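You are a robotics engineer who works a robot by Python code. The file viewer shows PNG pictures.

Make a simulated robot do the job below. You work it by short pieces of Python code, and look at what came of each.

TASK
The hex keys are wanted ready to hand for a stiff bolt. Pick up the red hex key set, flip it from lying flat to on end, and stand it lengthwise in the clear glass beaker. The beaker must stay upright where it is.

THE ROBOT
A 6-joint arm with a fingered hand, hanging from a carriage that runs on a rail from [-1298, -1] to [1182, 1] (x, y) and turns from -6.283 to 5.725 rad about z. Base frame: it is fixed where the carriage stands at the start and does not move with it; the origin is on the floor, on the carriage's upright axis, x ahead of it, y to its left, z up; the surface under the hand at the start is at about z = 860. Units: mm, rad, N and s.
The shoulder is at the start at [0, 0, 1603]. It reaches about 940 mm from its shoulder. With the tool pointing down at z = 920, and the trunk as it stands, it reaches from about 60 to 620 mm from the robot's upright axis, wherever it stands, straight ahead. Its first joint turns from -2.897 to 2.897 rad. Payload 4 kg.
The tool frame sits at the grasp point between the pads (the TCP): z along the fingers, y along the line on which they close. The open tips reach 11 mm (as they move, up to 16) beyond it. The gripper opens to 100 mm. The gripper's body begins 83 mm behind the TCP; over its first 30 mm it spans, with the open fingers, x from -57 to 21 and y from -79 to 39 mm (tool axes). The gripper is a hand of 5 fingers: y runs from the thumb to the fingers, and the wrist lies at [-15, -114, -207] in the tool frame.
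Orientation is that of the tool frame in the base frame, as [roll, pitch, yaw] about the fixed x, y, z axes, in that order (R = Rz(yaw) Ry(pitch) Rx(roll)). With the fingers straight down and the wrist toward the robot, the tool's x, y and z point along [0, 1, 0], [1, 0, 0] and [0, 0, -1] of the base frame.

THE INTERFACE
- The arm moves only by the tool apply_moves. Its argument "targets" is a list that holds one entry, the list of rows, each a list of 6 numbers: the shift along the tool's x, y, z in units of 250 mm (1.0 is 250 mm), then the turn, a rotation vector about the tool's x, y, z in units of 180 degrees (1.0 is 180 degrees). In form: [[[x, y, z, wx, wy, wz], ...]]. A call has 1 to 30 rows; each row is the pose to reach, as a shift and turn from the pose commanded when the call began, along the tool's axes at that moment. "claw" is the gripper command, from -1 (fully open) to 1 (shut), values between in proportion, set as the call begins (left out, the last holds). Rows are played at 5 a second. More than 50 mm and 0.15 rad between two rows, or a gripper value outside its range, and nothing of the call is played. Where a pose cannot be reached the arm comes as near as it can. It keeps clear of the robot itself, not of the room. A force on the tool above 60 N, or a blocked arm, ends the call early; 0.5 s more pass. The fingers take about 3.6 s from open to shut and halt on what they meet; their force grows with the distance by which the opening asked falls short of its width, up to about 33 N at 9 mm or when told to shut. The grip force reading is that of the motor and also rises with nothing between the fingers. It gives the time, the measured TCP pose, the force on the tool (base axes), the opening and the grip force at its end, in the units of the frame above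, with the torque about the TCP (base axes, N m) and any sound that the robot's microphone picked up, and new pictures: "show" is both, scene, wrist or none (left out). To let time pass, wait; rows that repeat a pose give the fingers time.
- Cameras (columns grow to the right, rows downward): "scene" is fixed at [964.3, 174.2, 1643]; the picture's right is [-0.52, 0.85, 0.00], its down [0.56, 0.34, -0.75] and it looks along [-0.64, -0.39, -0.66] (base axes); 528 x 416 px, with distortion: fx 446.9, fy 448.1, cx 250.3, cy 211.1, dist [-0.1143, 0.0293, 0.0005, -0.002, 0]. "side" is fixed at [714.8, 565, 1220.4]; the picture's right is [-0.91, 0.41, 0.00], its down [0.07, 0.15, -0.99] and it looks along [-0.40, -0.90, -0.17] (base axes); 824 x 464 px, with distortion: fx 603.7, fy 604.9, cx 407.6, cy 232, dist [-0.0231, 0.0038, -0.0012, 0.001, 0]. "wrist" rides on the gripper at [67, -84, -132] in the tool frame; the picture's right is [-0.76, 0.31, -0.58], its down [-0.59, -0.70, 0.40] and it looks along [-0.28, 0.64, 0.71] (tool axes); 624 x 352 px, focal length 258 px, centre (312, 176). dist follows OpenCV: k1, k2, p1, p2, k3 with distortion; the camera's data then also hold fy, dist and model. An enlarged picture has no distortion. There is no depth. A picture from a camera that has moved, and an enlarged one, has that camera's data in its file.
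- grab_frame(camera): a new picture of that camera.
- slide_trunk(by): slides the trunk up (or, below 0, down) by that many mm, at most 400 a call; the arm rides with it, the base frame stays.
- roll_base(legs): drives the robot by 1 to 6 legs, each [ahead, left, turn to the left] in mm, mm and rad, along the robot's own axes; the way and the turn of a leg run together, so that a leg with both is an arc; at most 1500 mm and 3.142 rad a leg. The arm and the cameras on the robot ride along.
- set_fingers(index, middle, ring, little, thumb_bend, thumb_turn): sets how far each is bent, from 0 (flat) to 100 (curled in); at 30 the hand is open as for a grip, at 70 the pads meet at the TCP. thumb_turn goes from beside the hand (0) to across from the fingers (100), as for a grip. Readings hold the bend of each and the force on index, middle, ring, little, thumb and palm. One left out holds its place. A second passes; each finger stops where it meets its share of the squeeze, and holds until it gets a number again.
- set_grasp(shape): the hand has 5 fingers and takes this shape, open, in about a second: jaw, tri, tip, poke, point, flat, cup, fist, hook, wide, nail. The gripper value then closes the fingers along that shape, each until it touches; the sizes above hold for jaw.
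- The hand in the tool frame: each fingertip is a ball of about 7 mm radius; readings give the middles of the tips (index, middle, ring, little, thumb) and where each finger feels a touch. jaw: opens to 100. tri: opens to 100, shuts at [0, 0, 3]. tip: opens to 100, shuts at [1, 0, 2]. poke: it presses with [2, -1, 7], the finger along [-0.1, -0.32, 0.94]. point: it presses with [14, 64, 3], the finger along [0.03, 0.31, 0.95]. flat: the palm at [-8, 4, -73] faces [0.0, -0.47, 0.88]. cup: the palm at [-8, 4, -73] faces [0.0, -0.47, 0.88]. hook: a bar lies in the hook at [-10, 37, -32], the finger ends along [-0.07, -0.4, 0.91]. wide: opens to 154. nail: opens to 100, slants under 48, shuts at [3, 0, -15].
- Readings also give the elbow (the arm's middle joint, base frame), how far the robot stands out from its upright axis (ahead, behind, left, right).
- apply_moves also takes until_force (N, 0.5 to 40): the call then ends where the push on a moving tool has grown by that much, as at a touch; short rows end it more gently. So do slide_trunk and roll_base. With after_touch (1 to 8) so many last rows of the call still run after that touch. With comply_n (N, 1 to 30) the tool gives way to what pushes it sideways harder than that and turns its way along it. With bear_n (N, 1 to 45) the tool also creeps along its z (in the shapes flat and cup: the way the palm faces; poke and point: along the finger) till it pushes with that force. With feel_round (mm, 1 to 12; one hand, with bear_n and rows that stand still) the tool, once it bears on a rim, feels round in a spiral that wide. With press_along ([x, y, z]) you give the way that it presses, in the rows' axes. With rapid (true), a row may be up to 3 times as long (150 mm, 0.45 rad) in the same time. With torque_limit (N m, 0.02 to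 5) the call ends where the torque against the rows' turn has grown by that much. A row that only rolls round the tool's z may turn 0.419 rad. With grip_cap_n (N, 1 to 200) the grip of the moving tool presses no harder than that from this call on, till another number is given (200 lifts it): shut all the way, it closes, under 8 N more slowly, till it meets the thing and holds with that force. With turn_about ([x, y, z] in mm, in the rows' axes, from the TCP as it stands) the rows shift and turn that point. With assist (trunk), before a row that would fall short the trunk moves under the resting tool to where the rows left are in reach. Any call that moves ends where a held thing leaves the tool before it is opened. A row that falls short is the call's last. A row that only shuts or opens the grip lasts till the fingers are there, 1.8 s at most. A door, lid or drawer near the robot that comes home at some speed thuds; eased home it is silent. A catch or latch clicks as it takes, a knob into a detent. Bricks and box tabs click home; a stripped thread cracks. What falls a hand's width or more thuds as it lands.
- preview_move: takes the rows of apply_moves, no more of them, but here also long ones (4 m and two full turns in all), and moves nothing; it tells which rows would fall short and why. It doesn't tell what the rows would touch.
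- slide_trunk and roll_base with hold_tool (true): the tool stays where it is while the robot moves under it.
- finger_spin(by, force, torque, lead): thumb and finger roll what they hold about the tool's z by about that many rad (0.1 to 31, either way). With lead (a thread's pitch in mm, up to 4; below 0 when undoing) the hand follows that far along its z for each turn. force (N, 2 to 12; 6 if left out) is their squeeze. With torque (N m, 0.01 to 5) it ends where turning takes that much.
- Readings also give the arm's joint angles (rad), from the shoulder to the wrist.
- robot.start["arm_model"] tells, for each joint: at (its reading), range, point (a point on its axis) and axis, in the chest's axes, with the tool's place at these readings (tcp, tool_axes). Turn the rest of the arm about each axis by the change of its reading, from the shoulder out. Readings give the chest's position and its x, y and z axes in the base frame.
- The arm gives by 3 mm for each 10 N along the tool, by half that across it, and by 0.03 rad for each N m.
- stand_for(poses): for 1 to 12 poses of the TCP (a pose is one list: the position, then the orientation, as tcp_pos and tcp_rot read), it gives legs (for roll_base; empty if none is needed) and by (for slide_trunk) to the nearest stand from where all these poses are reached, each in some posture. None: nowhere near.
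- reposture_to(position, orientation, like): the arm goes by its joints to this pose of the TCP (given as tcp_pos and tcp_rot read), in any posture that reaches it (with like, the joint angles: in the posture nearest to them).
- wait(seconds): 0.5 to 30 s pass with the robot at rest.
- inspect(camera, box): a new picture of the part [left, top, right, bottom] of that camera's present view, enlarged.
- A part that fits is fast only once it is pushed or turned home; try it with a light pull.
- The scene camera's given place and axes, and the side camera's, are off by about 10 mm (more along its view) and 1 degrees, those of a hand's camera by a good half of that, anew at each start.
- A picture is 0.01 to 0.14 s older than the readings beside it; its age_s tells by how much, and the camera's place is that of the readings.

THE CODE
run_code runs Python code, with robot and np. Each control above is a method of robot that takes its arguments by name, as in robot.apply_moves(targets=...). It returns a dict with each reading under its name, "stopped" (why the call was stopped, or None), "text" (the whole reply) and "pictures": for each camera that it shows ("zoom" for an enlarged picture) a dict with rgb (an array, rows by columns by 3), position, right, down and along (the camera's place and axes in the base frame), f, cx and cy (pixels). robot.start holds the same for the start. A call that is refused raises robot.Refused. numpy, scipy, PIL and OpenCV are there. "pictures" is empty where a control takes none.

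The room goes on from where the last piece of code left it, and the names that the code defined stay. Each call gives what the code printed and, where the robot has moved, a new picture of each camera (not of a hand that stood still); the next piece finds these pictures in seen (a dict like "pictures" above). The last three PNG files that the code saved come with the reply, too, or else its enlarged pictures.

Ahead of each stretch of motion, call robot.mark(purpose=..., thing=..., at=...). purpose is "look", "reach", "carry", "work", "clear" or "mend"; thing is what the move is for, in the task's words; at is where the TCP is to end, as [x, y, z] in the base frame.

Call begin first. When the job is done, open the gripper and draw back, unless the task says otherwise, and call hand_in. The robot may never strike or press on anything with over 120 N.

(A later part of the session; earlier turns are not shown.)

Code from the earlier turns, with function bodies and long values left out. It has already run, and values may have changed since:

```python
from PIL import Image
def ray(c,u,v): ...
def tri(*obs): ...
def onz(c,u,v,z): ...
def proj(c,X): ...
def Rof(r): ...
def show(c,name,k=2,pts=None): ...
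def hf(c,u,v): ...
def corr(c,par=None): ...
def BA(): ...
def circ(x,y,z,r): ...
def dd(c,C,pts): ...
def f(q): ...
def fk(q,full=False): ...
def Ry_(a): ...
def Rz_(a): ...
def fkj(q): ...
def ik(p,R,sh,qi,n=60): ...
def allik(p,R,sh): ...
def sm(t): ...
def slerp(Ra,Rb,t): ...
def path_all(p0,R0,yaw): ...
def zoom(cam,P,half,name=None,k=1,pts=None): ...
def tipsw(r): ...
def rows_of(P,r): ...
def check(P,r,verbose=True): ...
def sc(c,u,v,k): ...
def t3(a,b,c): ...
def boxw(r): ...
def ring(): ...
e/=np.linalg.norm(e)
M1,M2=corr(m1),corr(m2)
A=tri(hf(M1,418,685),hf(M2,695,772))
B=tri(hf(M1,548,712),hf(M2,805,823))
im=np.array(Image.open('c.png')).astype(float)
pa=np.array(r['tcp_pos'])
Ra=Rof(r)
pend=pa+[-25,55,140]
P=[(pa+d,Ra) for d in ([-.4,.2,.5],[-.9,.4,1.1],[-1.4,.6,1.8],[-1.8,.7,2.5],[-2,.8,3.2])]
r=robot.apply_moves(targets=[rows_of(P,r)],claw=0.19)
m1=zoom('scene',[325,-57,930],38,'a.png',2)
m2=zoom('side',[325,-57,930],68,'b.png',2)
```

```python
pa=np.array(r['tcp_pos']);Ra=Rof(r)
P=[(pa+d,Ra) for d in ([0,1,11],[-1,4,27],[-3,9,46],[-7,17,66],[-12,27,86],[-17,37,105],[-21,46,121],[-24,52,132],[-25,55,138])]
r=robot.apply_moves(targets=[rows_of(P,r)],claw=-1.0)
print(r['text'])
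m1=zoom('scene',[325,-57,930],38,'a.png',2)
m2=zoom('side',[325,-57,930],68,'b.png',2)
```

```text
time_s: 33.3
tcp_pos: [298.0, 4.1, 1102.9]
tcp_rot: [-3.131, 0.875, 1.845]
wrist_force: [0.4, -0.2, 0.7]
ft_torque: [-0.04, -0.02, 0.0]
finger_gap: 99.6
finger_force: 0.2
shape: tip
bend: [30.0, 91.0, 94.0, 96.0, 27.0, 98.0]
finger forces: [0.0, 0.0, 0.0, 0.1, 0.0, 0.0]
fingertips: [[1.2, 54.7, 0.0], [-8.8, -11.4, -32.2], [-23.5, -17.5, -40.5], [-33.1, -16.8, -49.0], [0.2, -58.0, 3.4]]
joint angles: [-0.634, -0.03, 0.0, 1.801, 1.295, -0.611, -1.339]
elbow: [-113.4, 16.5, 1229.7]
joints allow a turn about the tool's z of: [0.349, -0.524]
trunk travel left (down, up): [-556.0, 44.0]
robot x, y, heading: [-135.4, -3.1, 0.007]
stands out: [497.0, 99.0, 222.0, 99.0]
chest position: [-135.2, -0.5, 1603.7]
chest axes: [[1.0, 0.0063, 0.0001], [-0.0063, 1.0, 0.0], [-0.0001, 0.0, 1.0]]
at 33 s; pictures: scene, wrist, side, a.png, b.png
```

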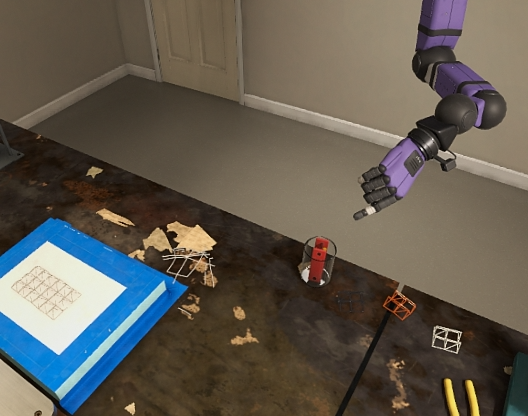

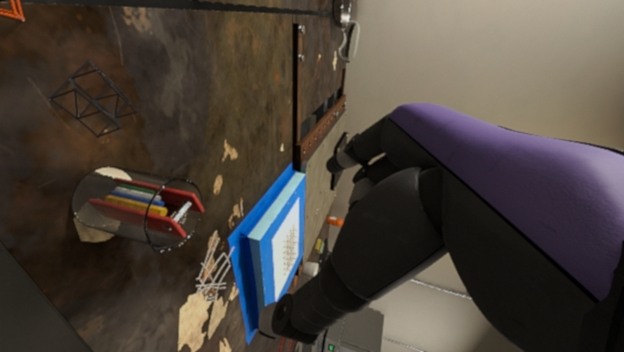

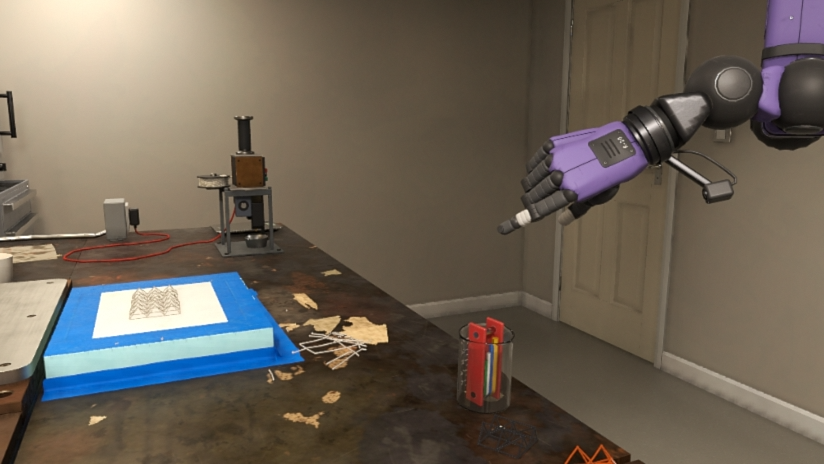

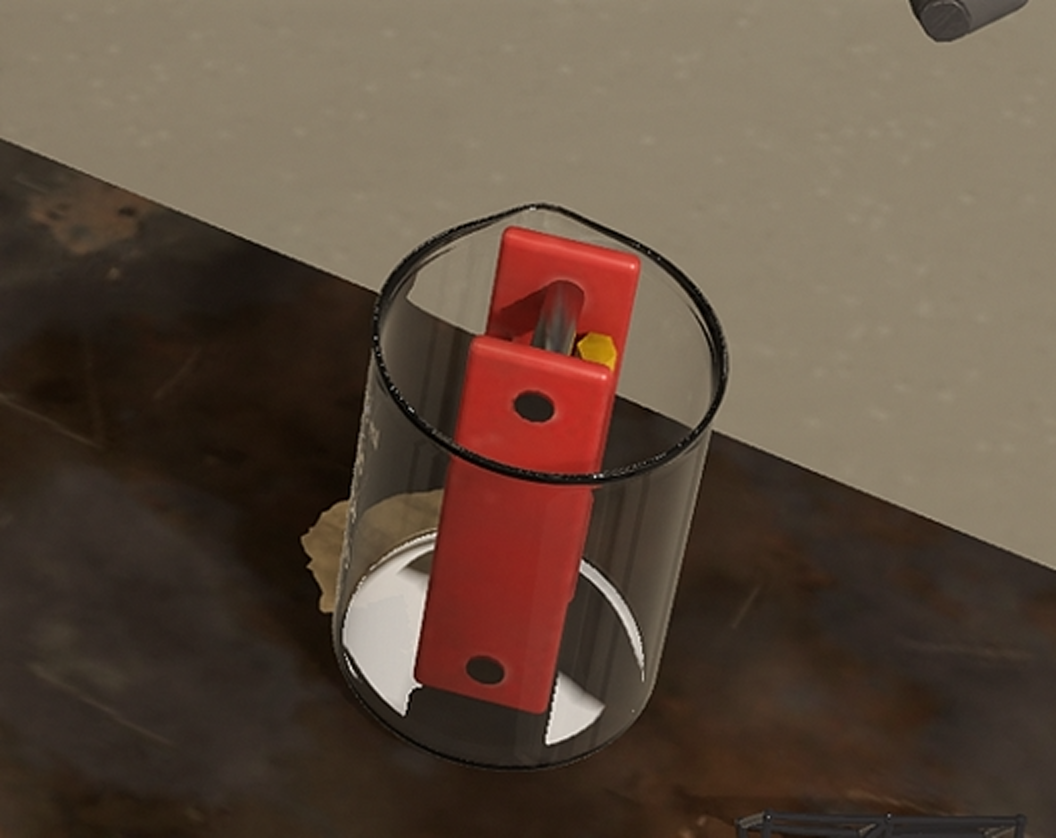

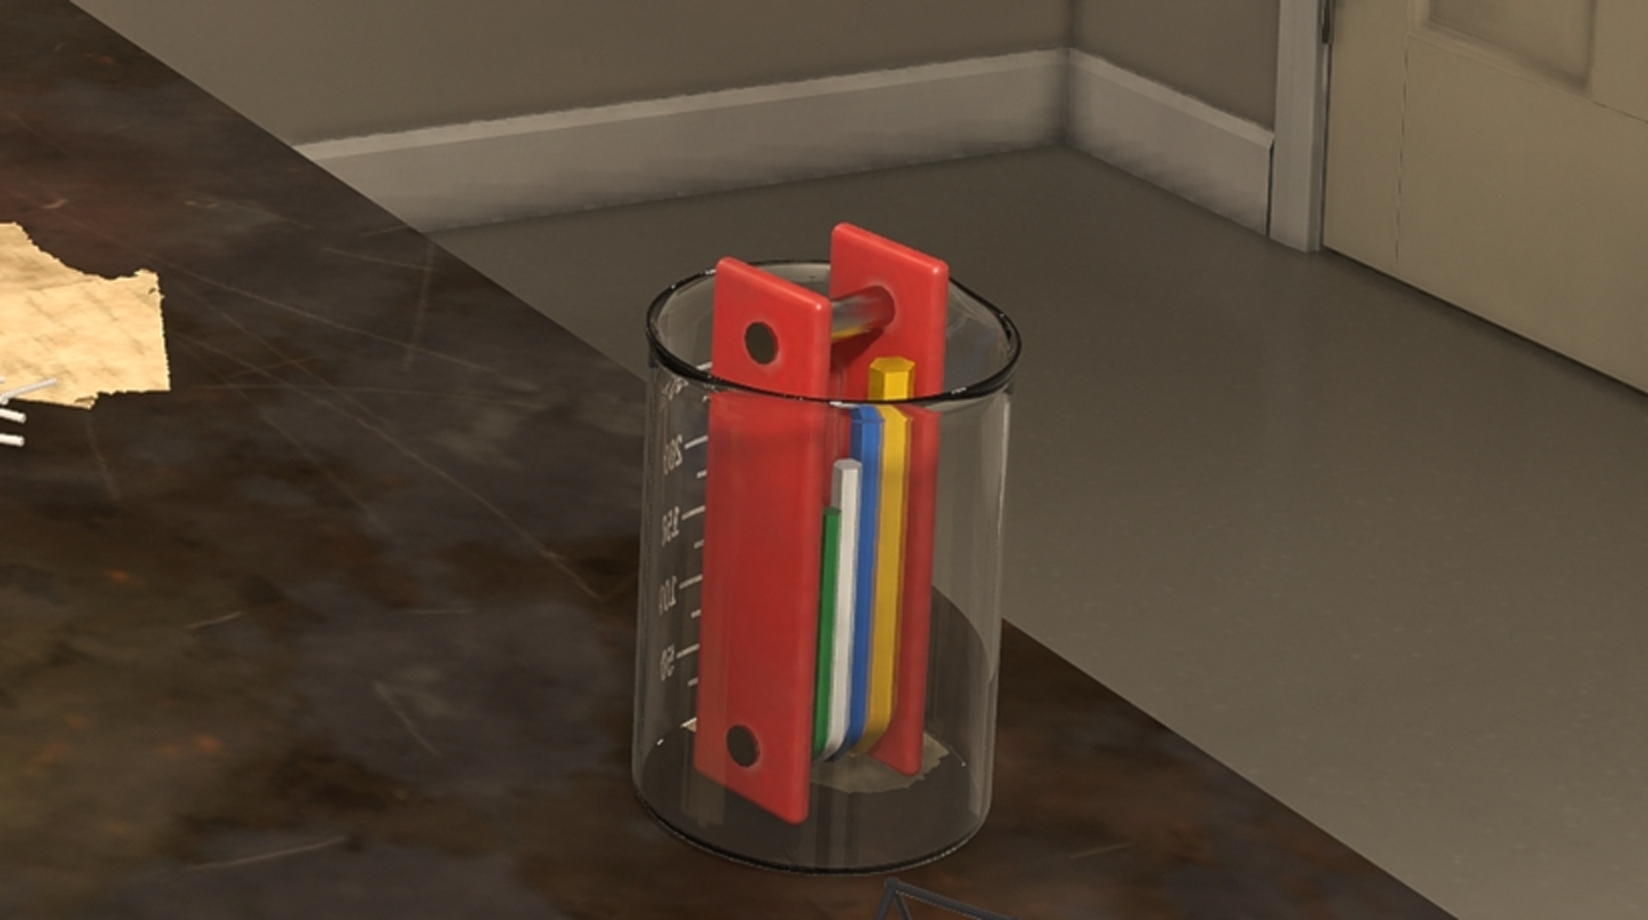

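Request:
hand_in()

```text
Handed in.
```

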